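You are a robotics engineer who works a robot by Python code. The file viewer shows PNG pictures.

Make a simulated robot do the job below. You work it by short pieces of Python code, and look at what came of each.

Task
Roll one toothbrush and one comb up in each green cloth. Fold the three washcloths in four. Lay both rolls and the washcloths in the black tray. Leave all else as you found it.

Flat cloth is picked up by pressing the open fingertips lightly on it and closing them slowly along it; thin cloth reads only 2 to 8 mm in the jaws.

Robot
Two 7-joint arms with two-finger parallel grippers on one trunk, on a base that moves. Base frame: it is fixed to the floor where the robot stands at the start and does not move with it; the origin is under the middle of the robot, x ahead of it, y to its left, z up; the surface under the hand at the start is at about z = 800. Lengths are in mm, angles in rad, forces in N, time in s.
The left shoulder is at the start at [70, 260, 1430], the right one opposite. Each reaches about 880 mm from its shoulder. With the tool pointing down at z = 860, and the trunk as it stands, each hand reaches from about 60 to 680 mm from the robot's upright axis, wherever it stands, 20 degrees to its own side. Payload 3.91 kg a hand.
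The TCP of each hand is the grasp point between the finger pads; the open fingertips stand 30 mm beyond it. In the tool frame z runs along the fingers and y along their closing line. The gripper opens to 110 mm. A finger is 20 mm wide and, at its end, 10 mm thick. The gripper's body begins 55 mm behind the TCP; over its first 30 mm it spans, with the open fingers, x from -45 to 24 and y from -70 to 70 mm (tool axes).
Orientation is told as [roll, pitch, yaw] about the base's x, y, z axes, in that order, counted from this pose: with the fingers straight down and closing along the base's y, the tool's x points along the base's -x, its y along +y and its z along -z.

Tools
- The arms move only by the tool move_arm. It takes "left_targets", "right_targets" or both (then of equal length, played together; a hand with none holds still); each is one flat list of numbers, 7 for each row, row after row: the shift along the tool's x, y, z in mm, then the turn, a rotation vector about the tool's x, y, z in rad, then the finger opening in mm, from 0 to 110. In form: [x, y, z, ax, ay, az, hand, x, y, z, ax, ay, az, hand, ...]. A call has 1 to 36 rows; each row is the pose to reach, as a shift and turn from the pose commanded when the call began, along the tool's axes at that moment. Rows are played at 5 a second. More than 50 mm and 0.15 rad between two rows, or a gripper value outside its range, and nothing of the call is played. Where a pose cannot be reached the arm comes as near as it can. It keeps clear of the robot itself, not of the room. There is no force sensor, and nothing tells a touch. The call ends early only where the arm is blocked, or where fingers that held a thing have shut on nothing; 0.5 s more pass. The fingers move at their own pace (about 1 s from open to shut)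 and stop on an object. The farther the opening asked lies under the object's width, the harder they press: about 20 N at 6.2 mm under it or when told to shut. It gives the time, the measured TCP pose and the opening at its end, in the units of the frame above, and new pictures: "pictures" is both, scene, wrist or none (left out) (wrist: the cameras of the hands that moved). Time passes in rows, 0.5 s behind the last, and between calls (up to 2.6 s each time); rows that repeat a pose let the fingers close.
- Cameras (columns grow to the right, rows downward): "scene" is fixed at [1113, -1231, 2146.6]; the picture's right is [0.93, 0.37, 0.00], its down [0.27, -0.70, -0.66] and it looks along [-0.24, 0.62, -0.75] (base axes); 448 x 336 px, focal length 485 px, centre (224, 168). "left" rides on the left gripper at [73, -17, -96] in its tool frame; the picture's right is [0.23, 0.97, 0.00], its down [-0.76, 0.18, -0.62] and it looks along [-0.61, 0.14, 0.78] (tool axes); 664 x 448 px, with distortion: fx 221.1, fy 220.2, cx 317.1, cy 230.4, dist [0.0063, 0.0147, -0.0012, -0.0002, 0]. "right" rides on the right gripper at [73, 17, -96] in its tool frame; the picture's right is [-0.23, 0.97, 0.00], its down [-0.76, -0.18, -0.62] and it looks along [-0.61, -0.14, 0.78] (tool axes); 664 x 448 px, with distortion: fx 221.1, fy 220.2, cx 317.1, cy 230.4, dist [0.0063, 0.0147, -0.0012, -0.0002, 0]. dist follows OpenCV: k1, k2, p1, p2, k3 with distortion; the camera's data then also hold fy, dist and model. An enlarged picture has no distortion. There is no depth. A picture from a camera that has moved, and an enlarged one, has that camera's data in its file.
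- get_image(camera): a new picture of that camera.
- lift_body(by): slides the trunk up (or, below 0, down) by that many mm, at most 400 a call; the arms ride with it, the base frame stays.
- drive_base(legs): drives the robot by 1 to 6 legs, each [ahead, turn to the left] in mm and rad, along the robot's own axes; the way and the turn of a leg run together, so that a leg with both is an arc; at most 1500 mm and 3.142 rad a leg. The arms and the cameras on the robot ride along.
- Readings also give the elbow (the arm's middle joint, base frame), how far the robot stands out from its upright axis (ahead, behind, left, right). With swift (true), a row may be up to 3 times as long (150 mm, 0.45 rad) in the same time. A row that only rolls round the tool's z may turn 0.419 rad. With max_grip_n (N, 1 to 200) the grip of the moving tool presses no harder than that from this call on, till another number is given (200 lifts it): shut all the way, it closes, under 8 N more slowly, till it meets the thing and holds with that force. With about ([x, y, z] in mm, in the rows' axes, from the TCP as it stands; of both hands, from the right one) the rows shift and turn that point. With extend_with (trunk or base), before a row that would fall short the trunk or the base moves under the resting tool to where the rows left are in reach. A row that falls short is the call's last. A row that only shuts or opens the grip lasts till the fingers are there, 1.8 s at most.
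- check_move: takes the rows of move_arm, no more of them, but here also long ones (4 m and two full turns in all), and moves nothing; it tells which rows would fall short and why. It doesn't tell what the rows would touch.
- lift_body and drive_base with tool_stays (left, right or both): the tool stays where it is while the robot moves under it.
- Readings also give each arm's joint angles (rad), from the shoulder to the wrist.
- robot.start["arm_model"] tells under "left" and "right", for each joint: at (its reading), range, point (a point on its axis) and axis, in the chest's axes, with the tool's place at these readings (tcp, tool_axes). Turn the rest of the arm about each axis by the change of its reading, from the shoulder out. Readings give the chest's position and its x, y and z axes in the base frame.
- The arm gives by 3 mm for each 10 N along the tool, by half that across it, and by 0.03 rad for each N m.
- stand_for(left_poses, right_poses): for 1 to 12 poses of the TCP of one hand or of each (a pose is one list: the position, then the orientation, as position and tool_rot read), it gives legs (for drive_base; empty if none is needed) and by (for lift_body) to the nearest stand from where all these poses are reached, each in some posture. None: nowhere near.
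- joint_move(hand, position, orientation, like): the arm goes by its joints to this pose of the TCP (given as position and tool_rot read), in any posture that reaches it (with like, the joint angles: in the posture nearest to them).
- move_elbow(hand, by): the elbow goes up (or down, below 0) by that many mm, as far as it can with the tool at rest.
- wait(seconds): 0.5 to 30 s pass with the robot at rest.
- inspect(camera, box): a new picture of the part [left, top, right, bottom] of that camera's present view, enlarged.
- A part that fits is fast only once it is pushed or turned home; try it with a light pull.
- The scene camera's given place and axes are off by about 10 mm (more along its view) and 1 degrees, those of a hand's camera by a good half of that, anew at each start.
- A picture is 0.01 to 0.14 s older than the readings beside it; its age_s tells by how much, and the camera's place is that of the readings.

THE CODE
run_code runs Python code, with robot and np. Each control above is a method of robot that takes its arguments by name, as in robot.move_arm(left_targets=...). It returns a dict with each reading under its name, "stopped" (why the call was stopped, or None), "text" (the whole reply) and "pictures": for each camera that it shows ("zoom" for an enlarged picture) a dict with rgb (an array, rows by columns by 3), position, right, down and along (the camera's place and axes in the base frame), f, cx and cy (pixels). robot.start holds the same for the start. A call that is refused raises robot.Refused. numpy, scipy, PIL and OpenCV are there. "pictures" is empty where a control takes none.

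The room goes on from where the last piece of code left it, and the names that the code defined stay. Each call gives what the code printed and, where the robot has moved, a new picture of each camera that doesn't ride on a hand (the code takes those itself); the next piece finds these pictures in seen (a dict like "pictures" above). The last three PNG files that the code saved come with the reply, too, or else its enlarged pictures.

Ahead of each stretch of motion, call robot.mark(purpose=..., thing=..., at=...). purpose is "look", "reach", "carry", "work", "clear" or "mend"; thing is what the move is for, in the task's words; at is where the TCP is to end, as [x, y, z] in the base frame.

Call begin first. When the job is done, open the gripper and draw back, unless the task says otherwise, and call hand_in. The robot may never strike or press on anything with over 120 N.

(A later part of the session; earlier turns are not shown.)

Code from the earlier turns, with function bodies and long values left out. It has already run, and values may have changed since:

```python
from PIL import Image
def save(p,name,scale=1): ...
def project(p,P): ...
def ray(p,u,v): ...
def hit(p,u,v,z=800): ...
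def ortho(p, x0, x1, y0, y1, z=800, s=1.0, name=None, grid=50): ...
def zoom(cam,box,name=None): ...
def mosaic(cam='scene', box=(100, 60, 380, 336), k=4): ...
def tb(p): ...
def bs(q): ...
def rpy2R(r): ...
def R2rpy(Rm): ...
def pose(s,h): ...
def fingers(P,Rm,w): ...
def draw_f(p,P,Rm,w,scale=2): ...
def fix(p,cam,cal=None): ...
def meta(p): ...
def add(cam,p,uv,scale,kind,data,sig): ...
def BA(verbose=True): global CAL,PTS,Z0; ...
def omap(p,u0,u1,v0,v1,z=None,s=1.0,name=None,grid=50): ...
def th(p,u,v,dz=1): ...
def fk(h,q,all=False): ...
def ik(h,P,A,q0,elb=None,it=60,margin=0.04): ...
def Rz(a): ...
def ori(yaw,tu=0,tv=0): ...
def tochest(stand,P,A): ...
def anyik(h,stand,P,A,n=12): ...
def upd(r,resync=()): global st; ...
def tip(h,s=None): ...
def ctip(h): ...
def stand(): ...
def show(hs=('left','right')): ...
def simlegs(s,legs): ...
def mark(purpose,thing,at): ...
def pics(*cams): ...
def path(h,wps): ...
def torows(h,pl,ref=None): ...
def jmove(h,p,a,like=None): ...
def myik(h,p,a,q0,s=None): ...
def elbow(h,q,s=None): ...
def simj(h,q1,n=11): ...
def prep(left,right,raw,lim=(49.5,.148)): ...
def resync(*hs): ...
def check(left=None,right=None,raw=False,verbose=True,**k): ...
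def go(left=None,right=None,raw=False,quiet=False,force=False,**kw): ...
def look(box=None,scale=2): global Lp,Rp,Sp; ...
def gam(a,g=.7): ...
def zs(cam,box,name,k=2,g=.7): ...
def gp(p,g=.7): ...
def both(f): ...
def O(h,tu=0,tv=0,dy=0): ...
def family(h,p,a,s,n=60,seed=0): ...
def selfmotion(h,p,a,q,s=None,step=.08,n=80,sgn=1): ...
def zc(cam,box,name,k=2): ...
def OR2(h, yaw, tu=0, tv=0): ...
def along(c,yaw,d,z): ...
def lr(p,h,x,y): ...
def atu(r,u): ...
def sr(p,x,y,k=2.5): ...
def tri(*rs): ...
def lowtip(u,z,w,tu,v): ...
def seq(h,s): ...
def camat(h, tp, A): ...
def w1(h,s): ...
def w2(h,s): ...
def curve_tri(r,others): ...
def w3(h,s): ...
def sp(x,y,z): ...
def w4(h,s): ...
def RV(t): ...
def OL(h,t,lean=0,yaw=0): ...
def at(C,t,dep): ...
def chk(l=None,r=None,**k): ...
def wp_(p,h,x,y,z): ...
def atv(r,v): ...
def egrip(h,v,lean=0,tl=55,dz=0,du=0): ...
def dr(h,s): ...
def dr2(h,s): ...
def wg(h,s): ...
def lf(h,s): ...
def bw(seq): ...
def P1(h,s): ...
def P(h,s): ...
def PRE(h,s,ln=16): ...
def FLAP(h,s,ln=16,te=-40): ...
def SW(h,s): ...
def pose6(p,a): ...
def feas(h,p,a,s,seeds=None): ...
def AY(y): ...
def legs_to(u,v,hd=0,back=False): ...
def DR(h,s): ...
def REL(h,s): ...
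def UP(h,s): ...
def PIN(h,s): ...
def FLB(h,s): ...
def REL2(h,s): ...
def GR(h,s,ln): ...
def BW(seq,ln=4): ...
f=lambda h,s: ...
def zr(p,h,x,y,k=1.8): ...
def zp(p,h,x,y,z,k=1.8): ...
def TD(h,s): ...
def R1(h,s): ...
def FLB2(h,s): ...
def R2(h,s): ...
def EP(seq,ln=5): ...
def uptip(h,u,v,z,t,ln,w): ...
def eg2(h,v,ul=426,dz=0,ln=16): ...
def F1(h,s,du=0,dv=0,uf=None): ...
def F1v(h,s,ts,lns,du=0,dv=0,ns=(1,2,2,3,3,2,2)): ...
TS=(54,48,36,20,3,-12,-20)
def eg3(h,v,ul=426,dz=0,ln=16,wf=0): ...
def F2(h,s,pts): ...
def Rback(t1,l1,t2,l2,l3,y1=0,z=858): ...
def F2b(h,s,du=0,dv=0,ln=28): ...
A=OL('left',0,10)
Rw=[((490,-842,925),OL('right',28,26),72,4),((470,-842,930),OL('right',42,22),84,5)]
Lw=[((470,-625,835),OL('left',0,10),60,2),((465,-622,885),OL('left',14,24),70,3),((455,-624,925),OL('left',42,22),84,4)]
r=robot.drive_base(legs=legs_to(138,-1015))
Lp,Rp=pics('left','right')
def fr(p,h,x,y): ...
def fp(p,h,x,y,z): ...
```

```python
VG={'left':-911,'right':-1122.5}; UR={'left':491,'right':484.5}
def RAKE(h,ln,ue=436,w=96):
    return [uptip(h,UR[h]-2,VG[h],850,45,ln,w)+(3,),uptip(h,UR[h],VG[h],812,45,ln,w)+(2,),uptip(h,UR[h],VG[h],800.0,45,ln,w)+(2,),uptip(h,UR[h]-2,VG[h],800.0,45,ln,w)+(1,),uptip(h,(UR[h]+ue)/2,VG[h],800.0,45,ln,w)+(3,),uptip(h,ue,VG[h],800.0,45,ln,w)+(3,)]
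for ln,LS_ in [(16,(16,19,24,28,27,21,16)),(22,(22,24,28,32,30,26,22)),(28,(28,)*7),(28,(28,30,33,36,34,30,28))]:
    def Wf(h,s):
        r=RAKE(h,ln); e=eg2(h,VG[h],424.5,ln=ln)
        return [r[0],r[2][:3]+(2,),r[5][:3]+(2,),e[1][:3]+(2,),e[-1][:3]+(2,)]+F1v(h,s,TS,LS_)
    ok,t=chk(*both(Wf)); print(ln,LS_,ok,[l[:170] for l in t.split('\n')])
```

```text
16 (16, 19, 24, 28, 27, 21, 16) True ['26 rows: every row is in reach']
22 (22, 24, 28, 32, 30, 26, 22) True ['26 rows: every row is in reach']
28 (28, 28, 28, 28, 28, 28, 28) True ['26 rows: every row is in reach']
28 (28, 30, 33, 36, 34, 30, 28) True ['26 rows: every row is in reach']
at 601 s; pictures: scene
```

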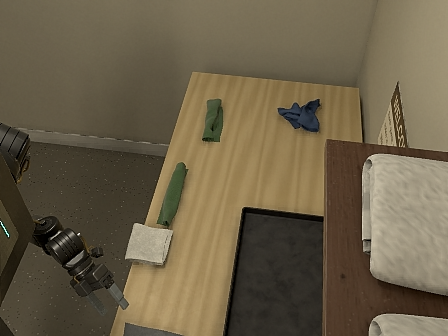

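```python
print('neighbour corner',fp(Lp,'left',480,546,800),fp(Lp,'left',476,524,800),fp(Lp,'left',856,336,800))
o,d=fr(Lp,'left',480,546); print([ (o+d*(z-o[2])/d[2]).round(0) for z in (780,800,820)])
ln=22
mark('reach','grey washcloth',(436,-1016,790))
W=both(lambda h,s:RAKE(h,ln))
go(W[0][:3],W[1][:3])
mark('work','grey washcloth',(382,-1016,790))
go(W[0][3:],W[1][3:])
look()
```

```text
neighbour corner [  420.9 -1320.3   800. ] [  425.  -1252.8   800. ] [ 1165.8 -1331.4   800. ]
[array([  424., -1380.,   780.]), array([  421., -1320.,   800.]), array([  418., -1261.,   820.])]
left tip [ 457.  -911.7  770.4] err [-0.  -0.7  1.7] rot err [-0.1 -0.4 -0.1] w 96.5 q [-0.56  0.12 -0.34  1.91 -0.12 -0.5  -1.36] elb [  37. -723. 1010.]
right tip [  450.7 -1122.7   770.8] err [ 0.1 -0.2  2.1] rot err [-0.1 -0.4 -0.1] w 96.5 q [-0.64  0.11 -0.26  1.94 -0.12 -0.46 -1.35] elb [   35. -1310.  1025.]
t 602.6 stand [  152.  -1012.3     2.3  1346. ]
wall s 2.1
left tip [ 403.  -911.1  770.4] err [ 1.  -0.1  1.7] rot err [ 0.1 -0.5 -0.1] w 96.5 q [-0.69  0.13 -0.36  1.95 -0.07 -0.42 -1.41] elb [  -5. -718. 1036.]
right tip [  402.5 -1123.1   770.9] err [ 0.5 -0.6  2.2] rot err [-0.2 -0.5 -0. ] w 96.5 q [-0.75  0.11 -0.28  1.96 -0.08 -0.37 -1.4 ] elb [   -0. -1312.  1050.]
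t 604.4 stand [  152.3 -1012.2     2.3  1345.7]
wall s 4.3
at 604 s; pictures: scene, a.png, b.png
```

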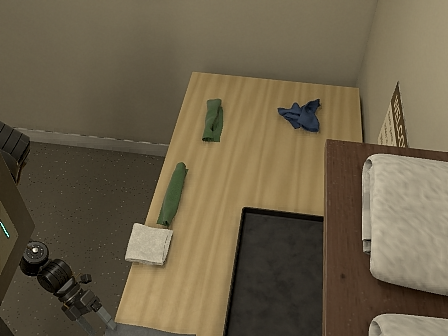

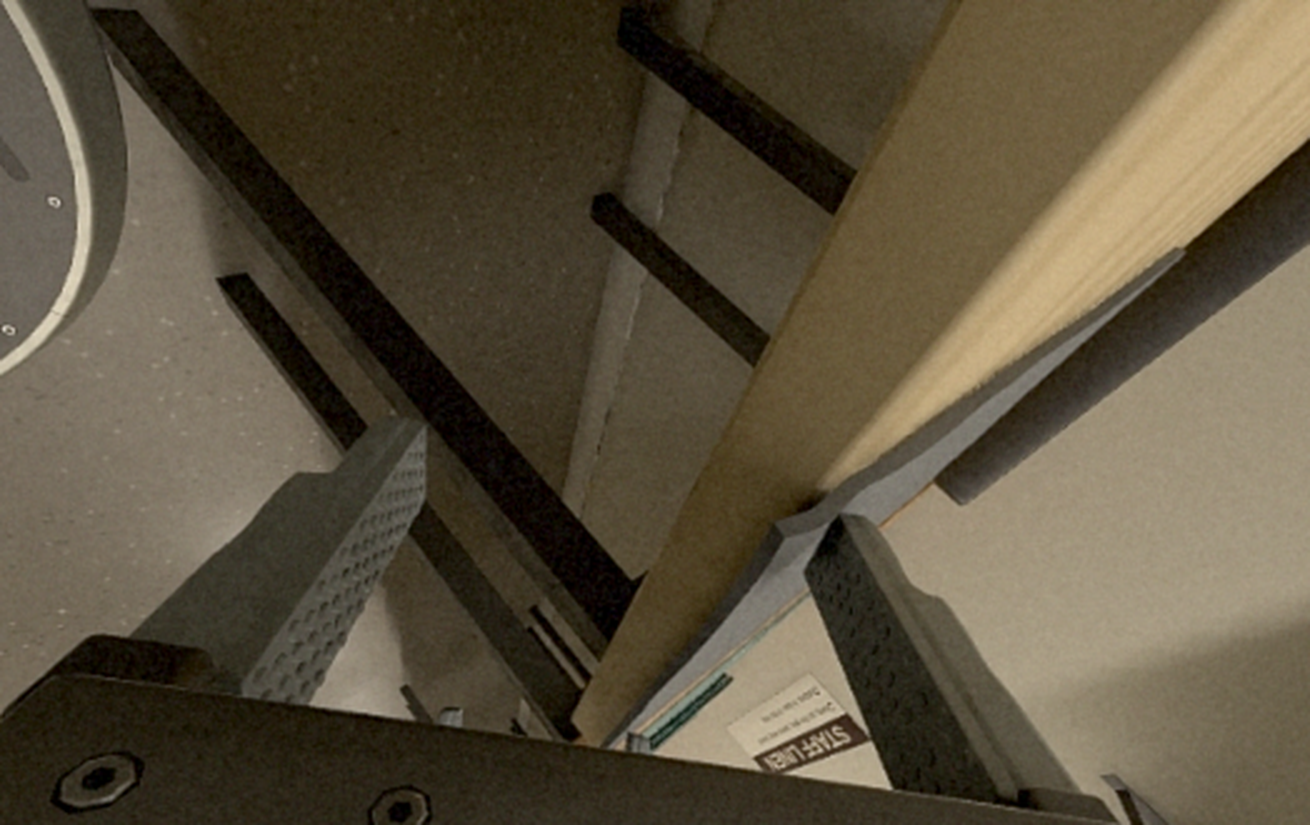

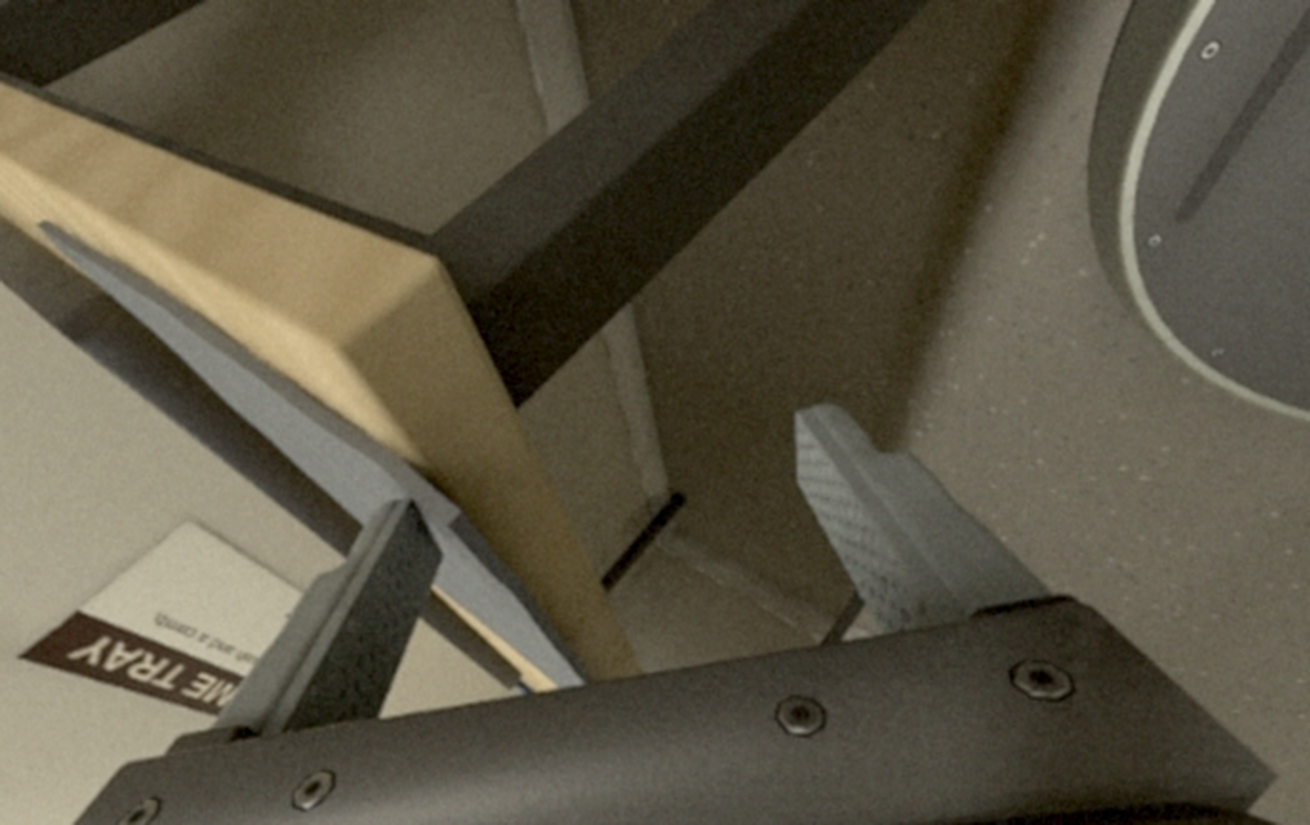

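```python
print('corner L',wp_(Lp,'left',783,533,804),'R',wp_(Rp,'right',450,528,804))
mark('reach','grey washcloth',(402,-1016,819))
go(*both(lambda h,s:[uptip(h,436,VG[h],806,45,ln,90)+(1,)]+eg2(h,VG[h],424.5,ln=ln)),max_grip_n=14)
look()
```

```text
corner L [ 390.7 -866.5  804. ] R [  422.5 -1131.3   804. ]
left tip [ 425.4 -910.7  803.5] err [0.9 0.3 1. ] rot err [-0.1 -0.1 -0.2] w 3.9 q [-0.7   0.14 -0.36  1.97 -0.05 -0.28 -1.48] elb [  -8. -717. 1038.]
right tip [  425.1 -1122.9   804.4] err [ 0.6 -0.4  1.9] rot err [ 0.  -0.3  0. ] w 3.6 q [-0.76  0.1  -0.27  1.99 -0.07 -0.23 -1.48] elb [   -4. -1310.  1052.]
t 607.5 stand [  152.7 -1012.2     2.3  1345.5]
wall s 6.3
at 607 s; pictures: scene, a.png, b.png
```

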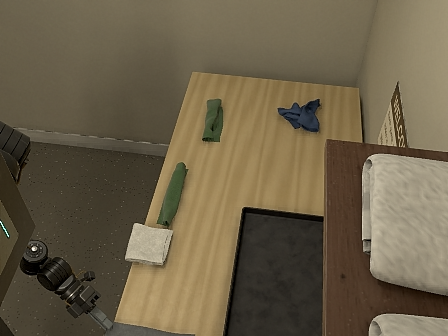

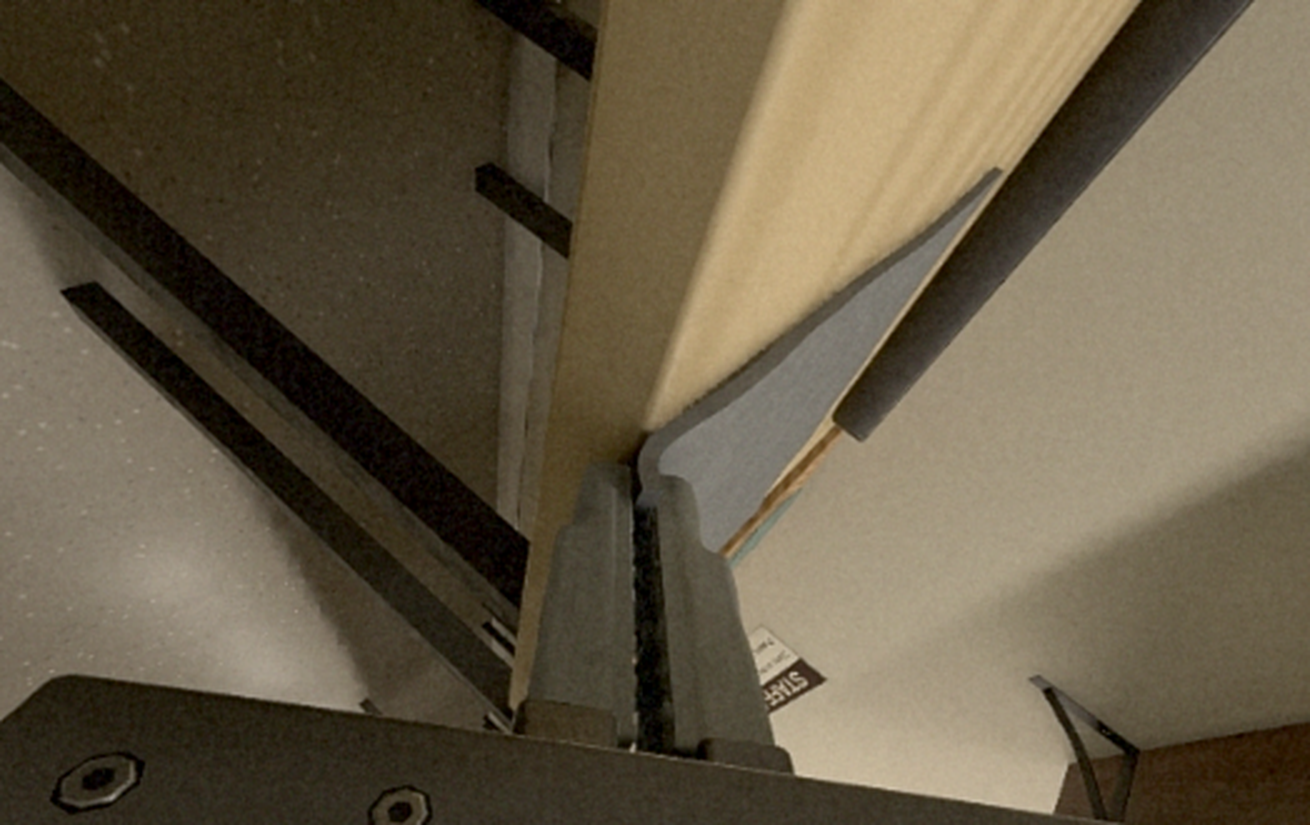

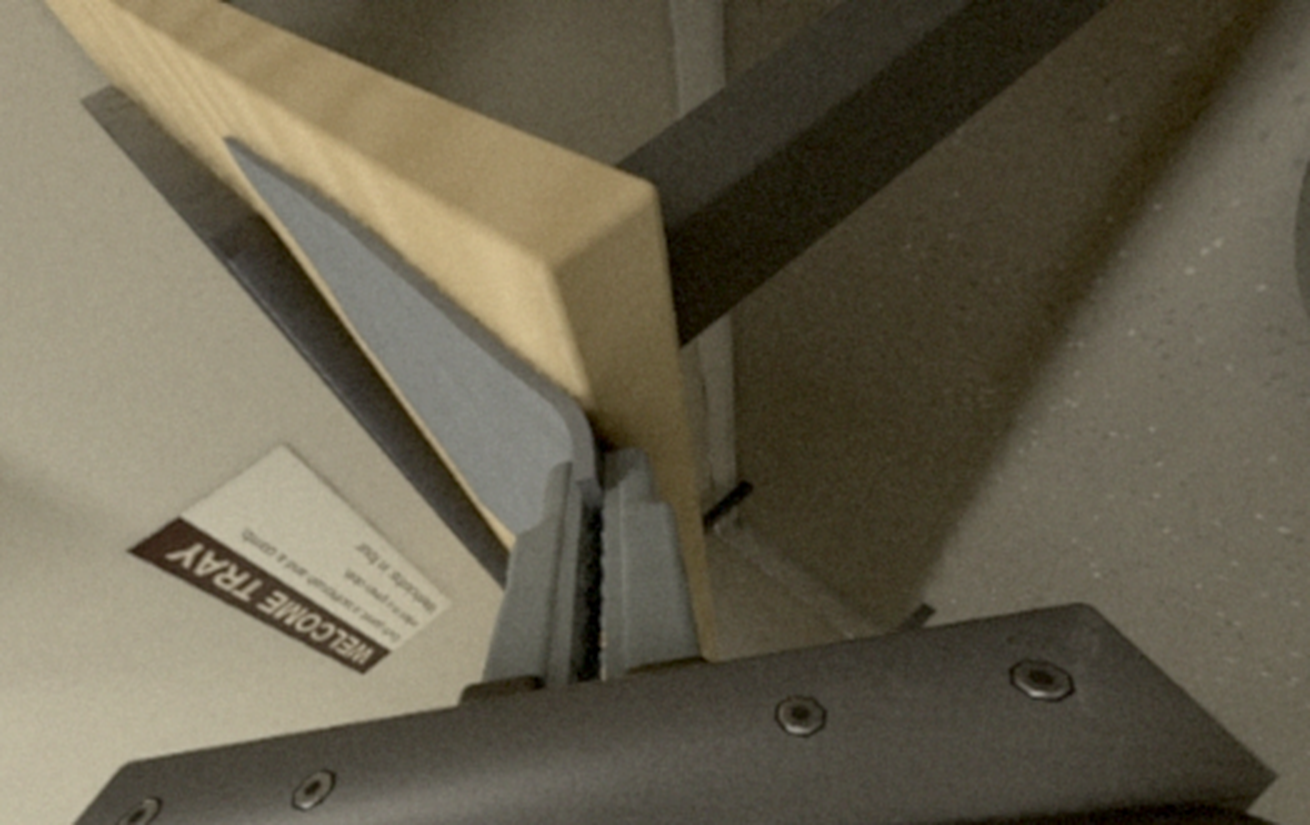

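```python
LS2=(22,24,28,32,30,26,22)
W=both(lambda h,s:F1v(h,s,TS,LS2,du=-5,dv=-7+s*1))
ok,t=chk(*W); print(ok,t)
mark('work','grey washcloth',(655,-1023,848))
go(*W)
look()
```

```text
True 15 rows: every row is in reach
left tip [ 645.7 -916.6  820.8] err [ 0.7  0.4 -0.2] rot err [-0.2 -0.2  0. ] w 3.1 q [ 1.08  0.17 -1.48  0.83 -1.31  0.15  0.61] elb [ 546. -704. 1169.]
right tip [  644.2 -1130.8   821.2] err [-0.8 -0.3  0.2] rot err [-0.1  0.1  0.1] w 3.1 q [ 1.02  0.35 -1.38  1.02 -1.32  0.09  0.66] elb [  552. -1360.  1160.]
t 611.1 stand [  152.2 -1012.2     2.3  1346.1]
wall s 12.4
at 611 s; pictures: scene, a.png, b.png
```

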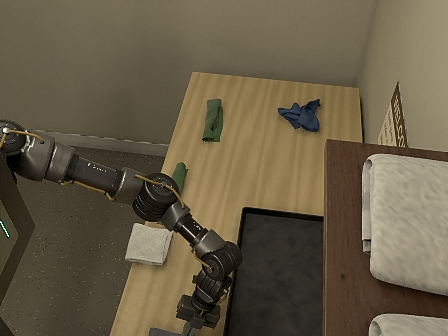

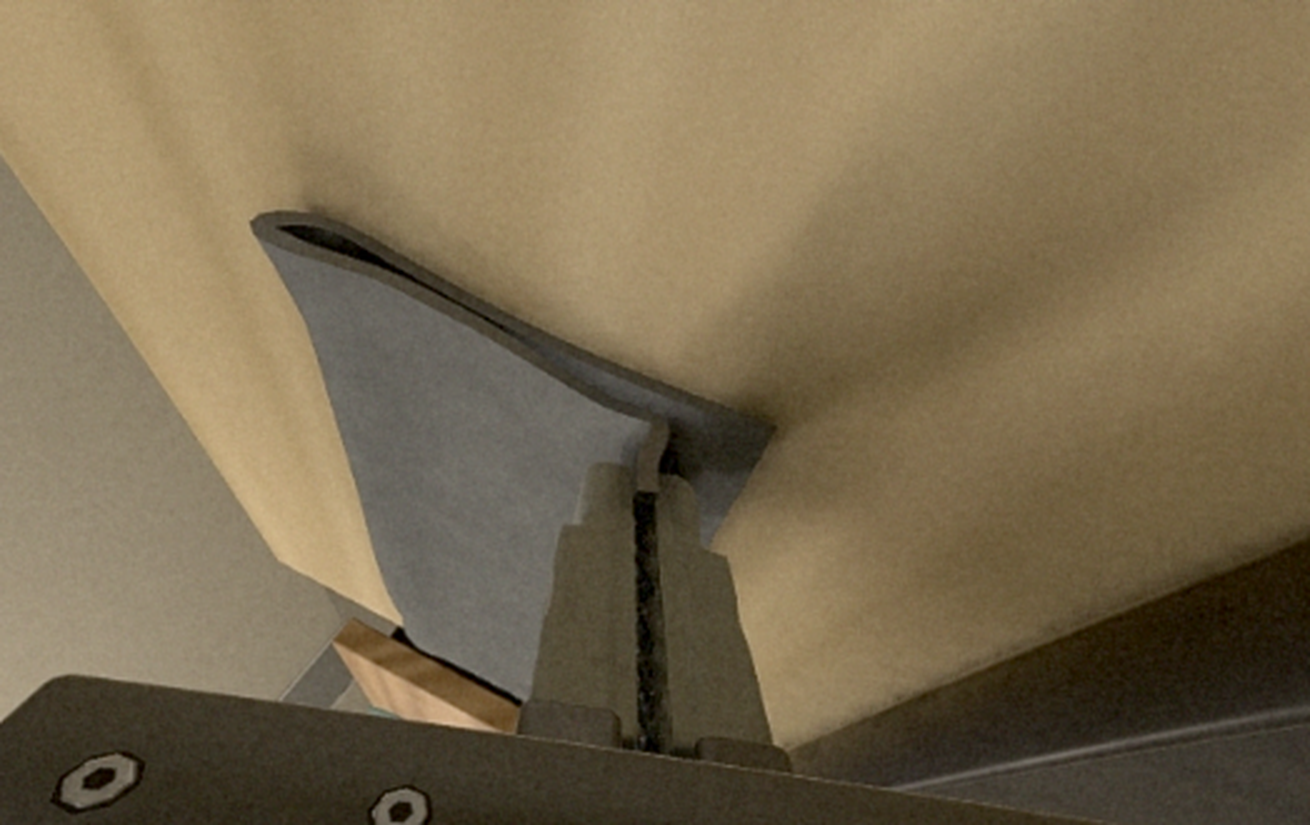

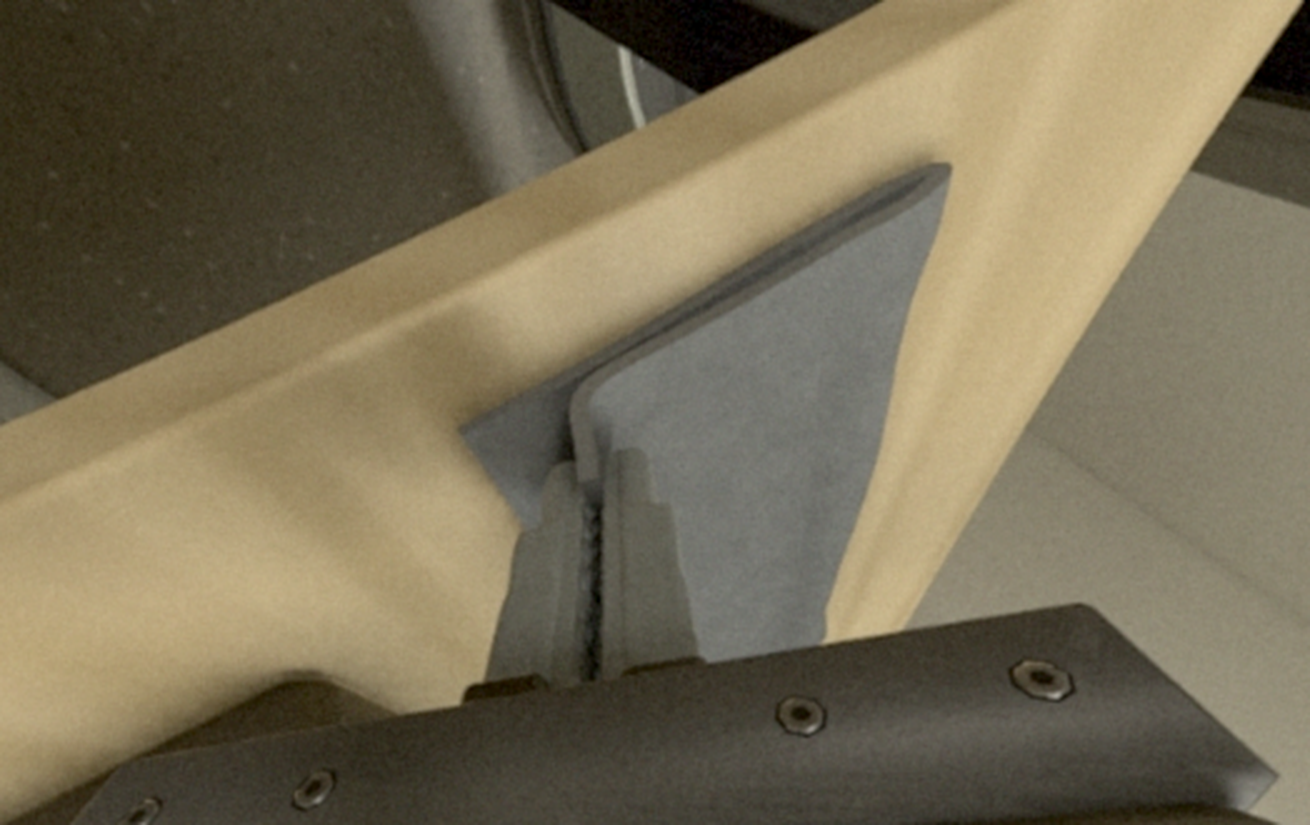

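```python
print('bottom corners',wp_(Lp,'left',776,429,804),wp_(Rp,'right',459,430,804),'fold',wp_(Lp,'left',251,222,812),wp_(Rp,'right',951,166,812))
VC=-1008
Lw=[((645,-917,822),OL('left',-20,22),20,2),((655,-910,848),OL('left',-18,22),28,2),((600,-905,885),OL('left',2,26),36,3),((490,-925,885),OL('left',28,30),42,4),((420,-955,850),OL('left',47,28),46,3),((388,VC+43,820),OL('left',55,28),50,2)]
Rw=[((645,-1130.5,822),OL('right',-20,22),20,2),((655,-1137,848),OL('right',-18,22),28,2),((635,-1102,872),OL('right',-8,14,-24),56,3),((611,-1052,865),OL('right',0,5,-58),90,4),((603,-1027,842),OL('right',0,0,-80),110,3),((603,-1024,826),OL('right',0,0,-90),110,2)]
print(chk(Lw,Rw))
mark('reach','grey washcloth',(603,-1024,856))
go(Lw,Rw)
Lp,Rp=pics('left','right'); Image.fromarray(gam(Lp['rgb'],.7)).resize((1328,896),Image.LANCZOS).save('a.png'); Image.fromarray(gam(Rp['rgb'],.7)).resize((1328,896),Image.LANCZOS).save('b.png')
```

```text
bottom corners [ 665.9 -890.2  804. ] [  668.6 -1153.3   804. ] fold [ 537.8 -898.4  812. ] [  544.1 -1161.9   812. ]
(True, '18 rows: every row is in reach')
left tip [ 389.3 -963.8  819.6] err [ 1.3  1.2 -0.4] rot err [0.1 0.  0.1] w 50.7 q [-0.24  0.5  -1.38  1.97  0.81 -0.33 -1.26] elb [ 129. -597. 1008.]
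right tip [  602.5 -1024.4   825.8] err [-0.5 -0.4 -0.2] rot err [-0.2  0.2  0.1] w 109.5 q [ 1.18  0.05 -1.79  1.4  -1.27 -0.34  2.95] elb [  581. -1244.  1195.]
t 615.8 stand [  153.4 -1012.2     2.3  1345.2]
wall s 8.6
at 616 s; pictures: scene, a.png, b.png
```

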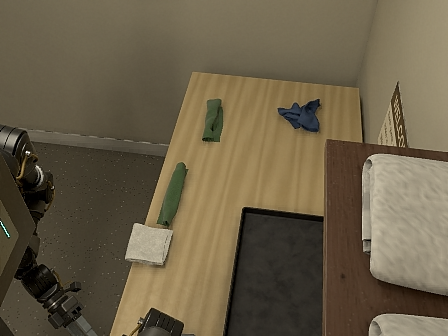

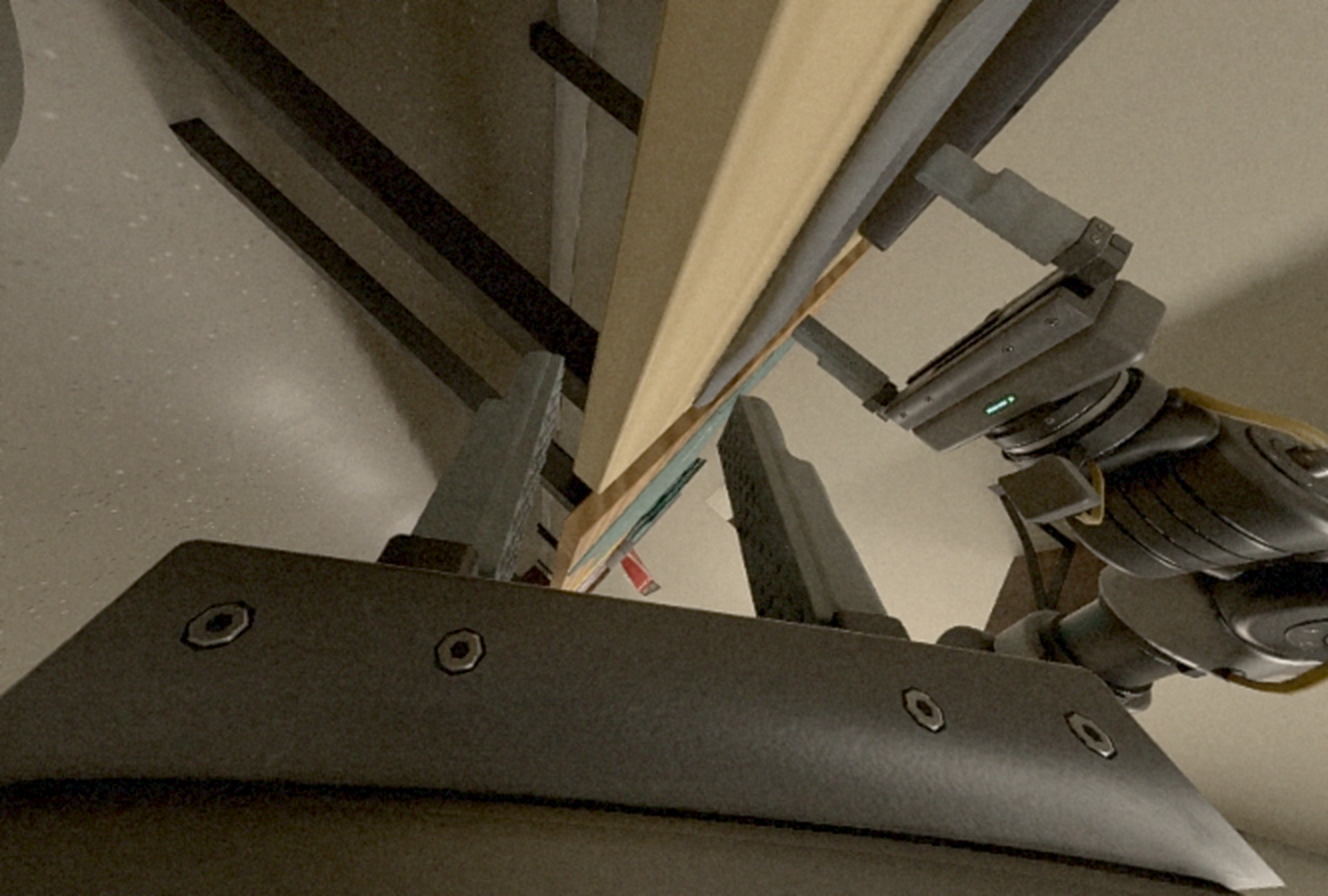

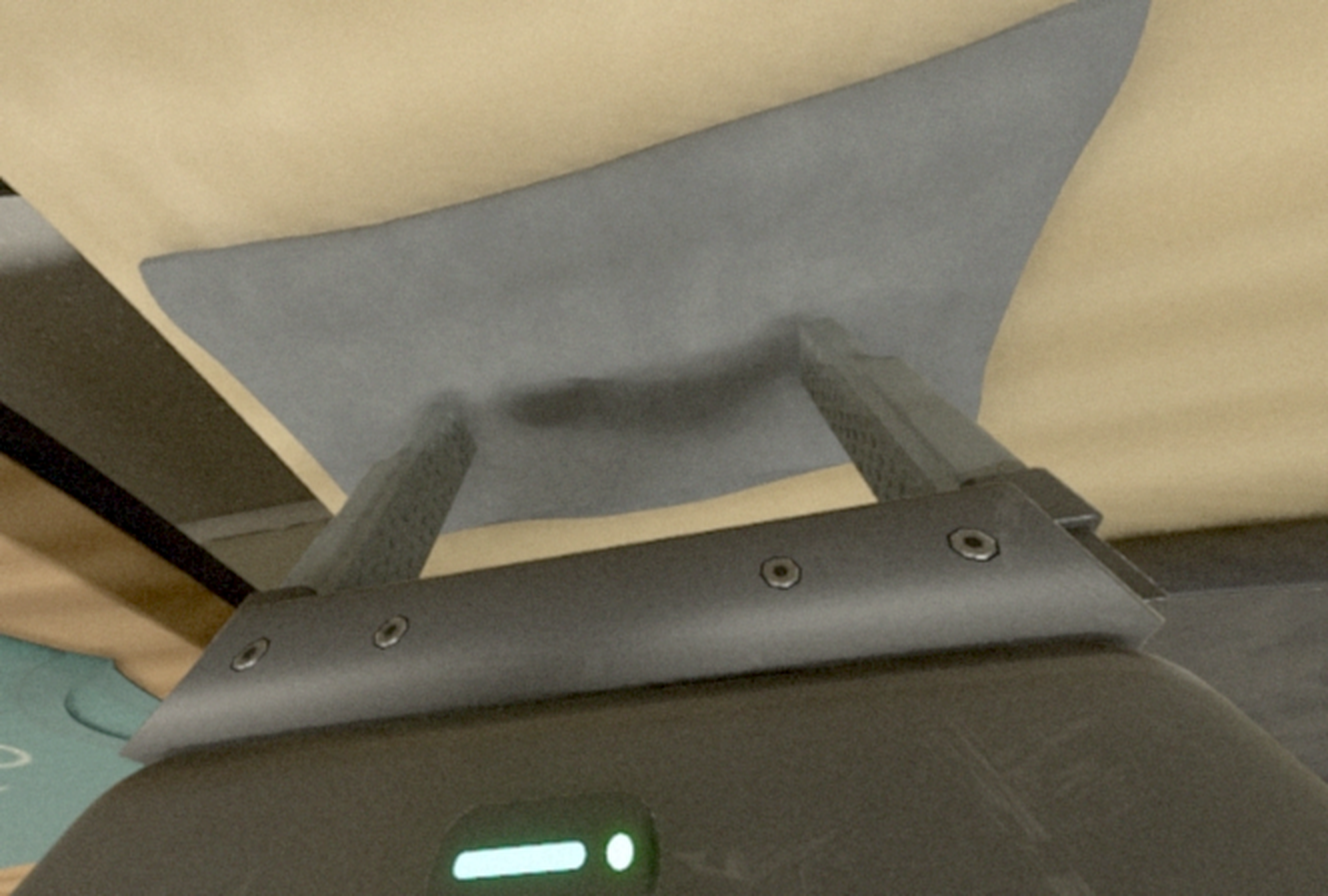

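```python
print([fp(Rp,'right',*p,z) for p,z in [((140,264),810),((600,165),808),((1135,60),810),((1010,310),808.5),((300,440),808.5),((650,512),806)]])
A=lambda y:OL('right',0,0,y-90)
mark('work','grey washcloth',(531,-1008,835))
Rw=[((603,-1024,812),A(0),110,1),((603,-1024,804.5),A(0),110,2),((600,-1019,804.5),A(6),110,2),((574,-1008,804.5),A(42),110,5),((558,-1008,804.5),A(74),110,5),((545,-1008,804.5),A(91),110,3),((531,-1008,804.5),A(93),110,3)]
print(chk(None,Rw)); go(None,Rw)
look()
```

```text
[array([  538.1, -1153.4,   810. ]), array([  543.4, -1016.3,   808. ]), array([ 555.4, -890.9,  810. ]), array([ 612.1, -898.5,  808.5]), array([  603.2, -1154.6,   808.5]), array([  676.3, -1030.6,   806. ])]
(True, '21 rows: every row is in reach')
right tip [  531.9 -1008.6   806.6] err [ 0.9 -0.6  2.1] rot err [ 0.   0.  -0.1] w 109.2 q [ 1.28 -0.07 -2.13  1.59 -1.04 -0.3   1.65] elb [  586. -1203.  1222.]
t 620.4 stand [  152.9 -1012.2     2.3  1346. ]
wall s 10.6
at 620 s; pictures: scene, a.png, b.png
```

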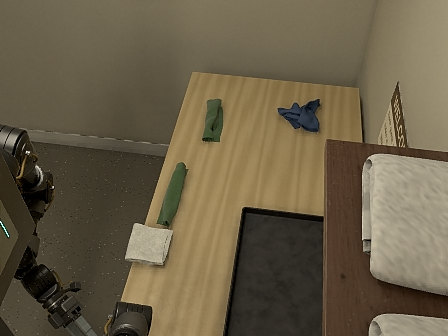

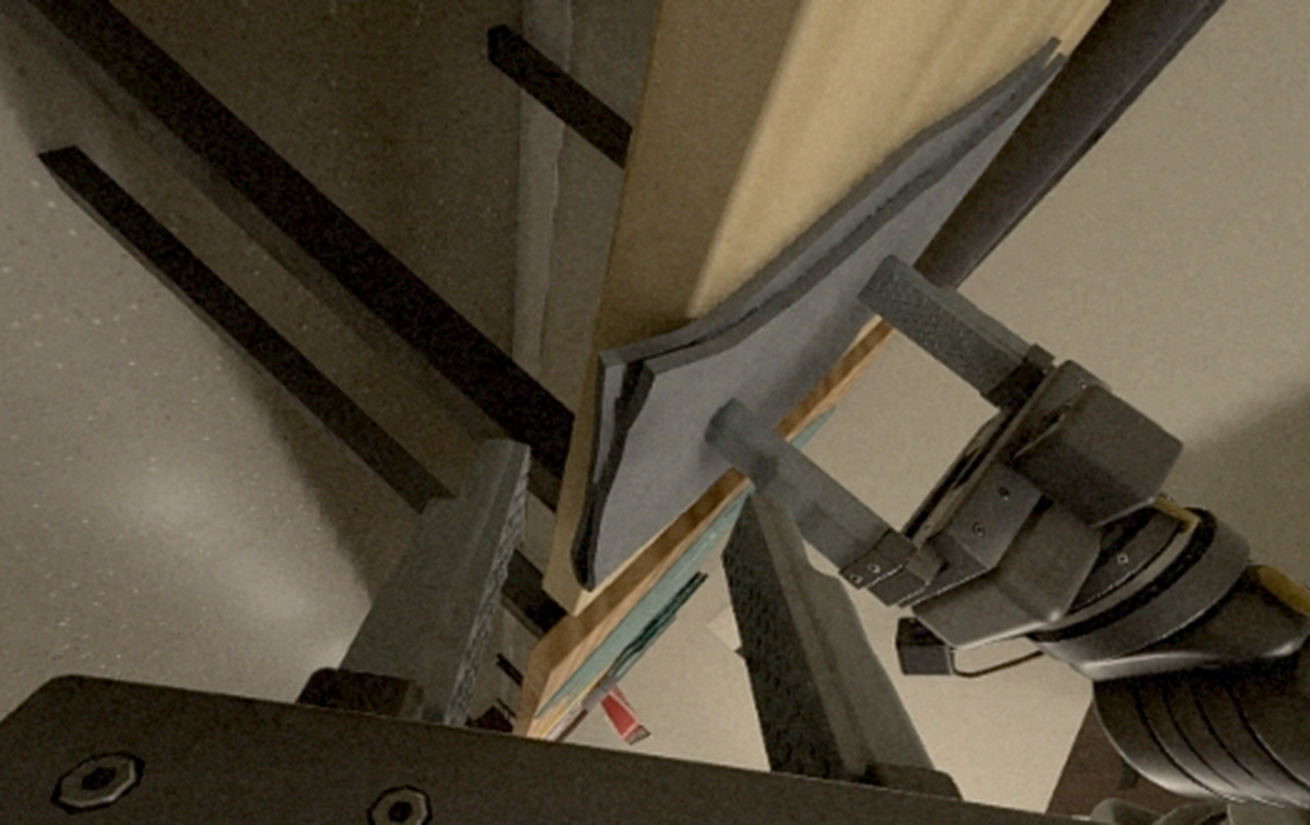

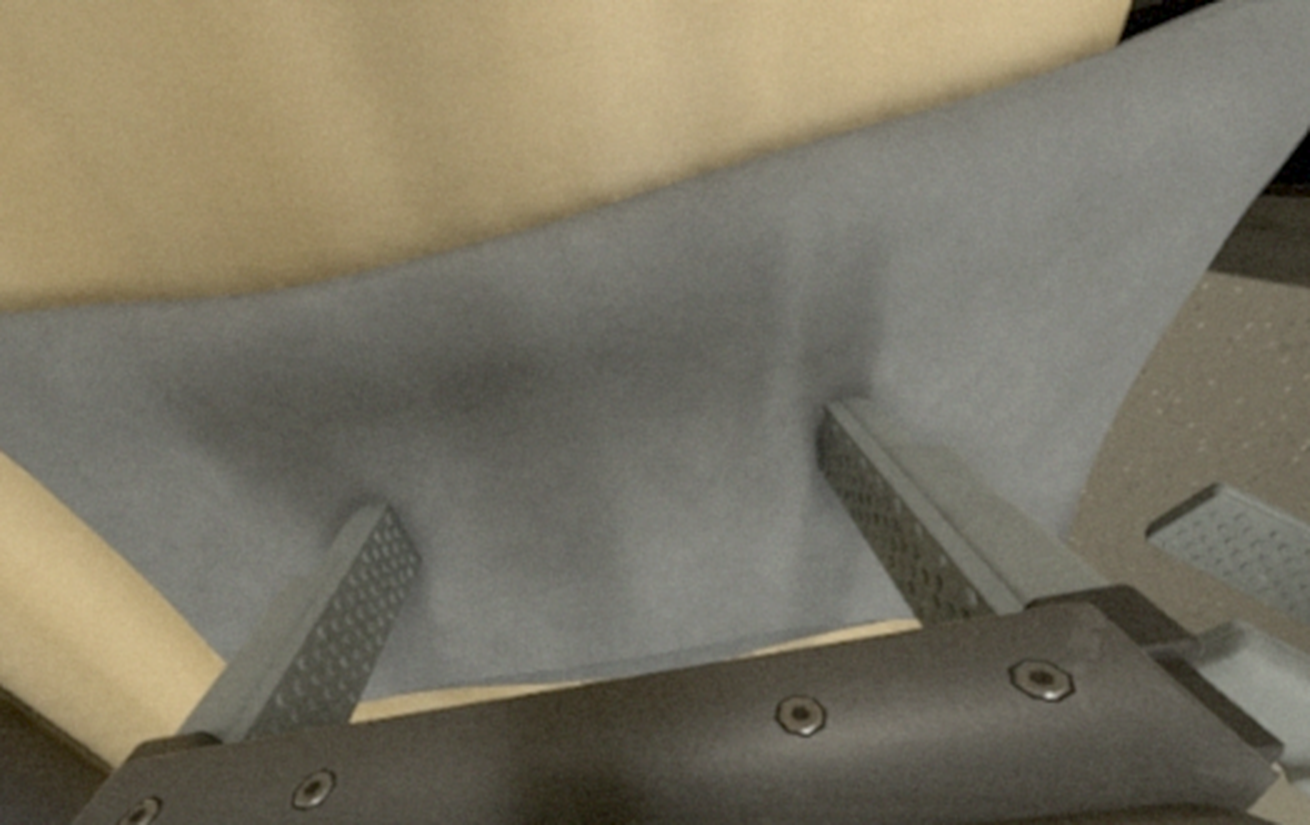

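```python
print('near',[wp_(Rp,'right',*p,809) for p in [(1305,140),(1210,265),(1110,425),(1068,535)]])
print('far',[wp_(Rp,'right',*p,809) for p in [(0,455),(130,565),(220,655)]])
print('spine',[wp_(Rp,'right',*p,808) for p in [(1210,3),(700,170),(250,295),(0,313)]])
print('open side',[wp_(Rp,'right',*p,805) for p in [(900,619),(600,678),(380,695)]])
VG={'left':-965,'right':-1051}
Rw=[((531,-1010,822),A(93),108,2),((490,-1036,858),OL('right',10,28,10),80,4),((420,-1054,858),OL('right',35,32,5),56,4),((388,VG['right'],820),OL('right',55,28),50,3)]
print(chk(None,Rw))
```

```text
near [array([  401.5, -1052.2,   809. ]), array([  406.8, -1035.3,   809. ]), array([  412.7, -1004. ,   809. ]), array([ 412.3, -972.6,  809. ])]
far [array([  667.5, -1043.9,   809. ]), array([  662.4, -1010.5,   809. ]), array([ 660.7, -974.4,  809. ])]
spine [array([  424.3, -1073.4,   808. ]), array([  502.1, -1069.8,   808. ]), array([  592.9, -1065.6,   808. ]), array([  642.5, -1070. ,   808. ])]
open side [array([ 450.2, -945.2,  805. ]), array([ 547.7, -936.4,  805. ]), array([ 624.3, -942.6,  805. ])]
(True, '15 rows: every row is in reach')
at 620 s; pictures: scene
```

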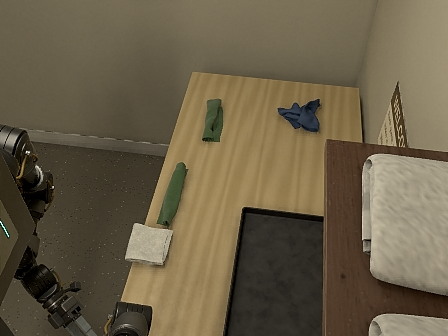

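```python
mark('reach','grey washcloth',(366,-1051,835))
go(None,Rw); look()
print('near L top',tri(lr(Lp,'left',655,372),lr(Rp,'right',640,570)))
```

```text
right tip [  387.6 -1052.    820. ] err [-0.4 -1.   0. ] rot err [-0.2 -0.1 -0. ] w 49.1 q [ 0.    0.48 -1.83  1.94  1.25 -0.39 -1.19] elb [  232. -1416.   995.]
t 624.4 stand [  152.4 -1012.2     2.3  1345.4]
wall s 4.6
near L top (array([ 409.6, -944.9,  806.4]), [3.1, 3.1])
at 624 s; pictures: scene, a.png, b.png
```

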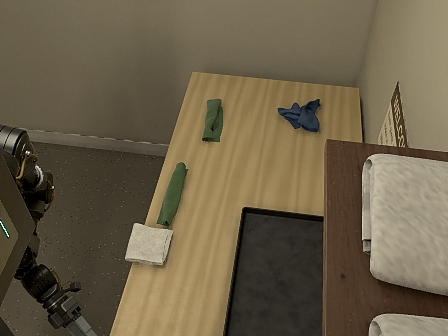

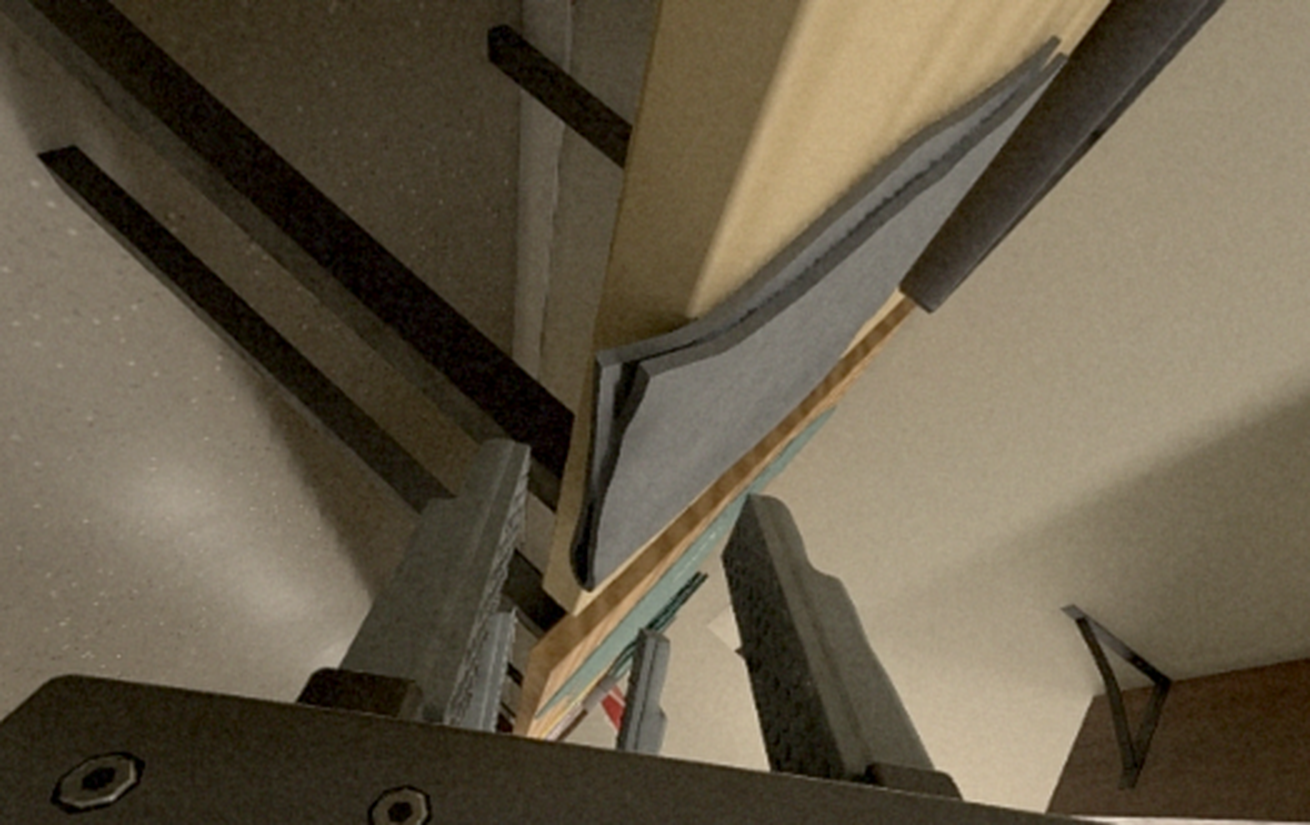

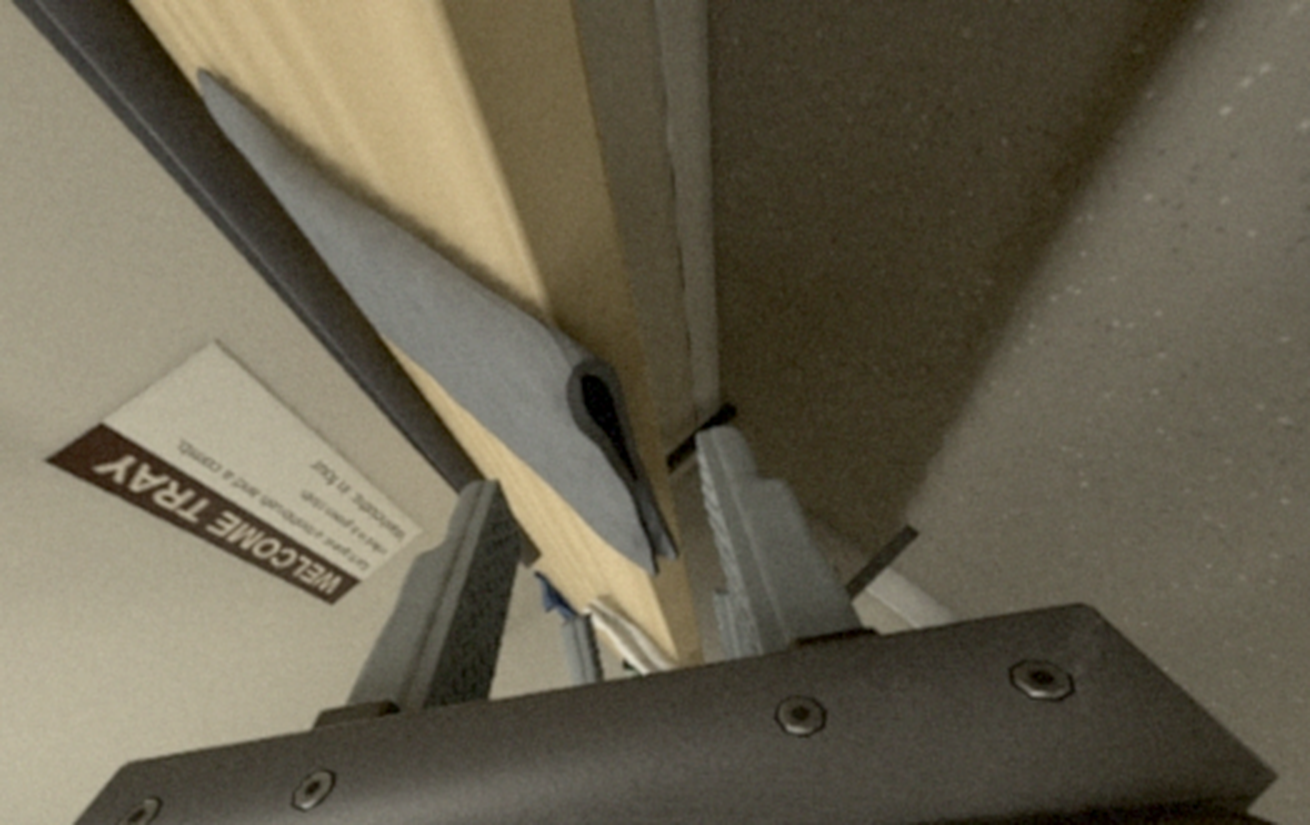

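```python
print(tri(lr(Lp,'left',655,372),lr(Rp,'right',655,573)),tri(lr(Lp,'left',602,366),lr(Rp,'right',672,557)),tri(lr(Lp,'left',592,588),lr(Rp,'right',572,372)))
mark('reach','grey washcloth',(402,-1008,820))
go(*both(lambda h,s:eg3(h,VG[h],ul=423.5,ln=28)),max_grip_n=14)
look()
```

```text
(array([ 406. , -942.2,  804.8]), [0.1, 0.1]) (array([ 403. , -947.8,  794.3]), [1.5, 1.5]) (array([  407.9, -1069.7,   808.9]), [0.9, 0.9])
left tip [ 424.2 -964.8  804.5] err [ 0.7  0.2 -0.5] rot err [ 0.1 -0.3  0.1] w 13.0 q [-0.17  0.49 -1.35  1.9   0.73 -0.35 -1.17] elb [ 155. -601. 1002.]
right tip [  423.9 -1051.5   806.4] err [ 0.4 -0.5  1.4] rot err [-0.  -0.1 -0.3] w 6.2 q [ 0.03  0.48 -1.73  1.88  1.11 -0.42 -1.09] elb [  246. -1419.   998.]
t 626.6 stand [  153.  -1012.3     2.3  1346.3]
wall s 5.1
at 627 s; pictures: scene, a.png, b.png
```

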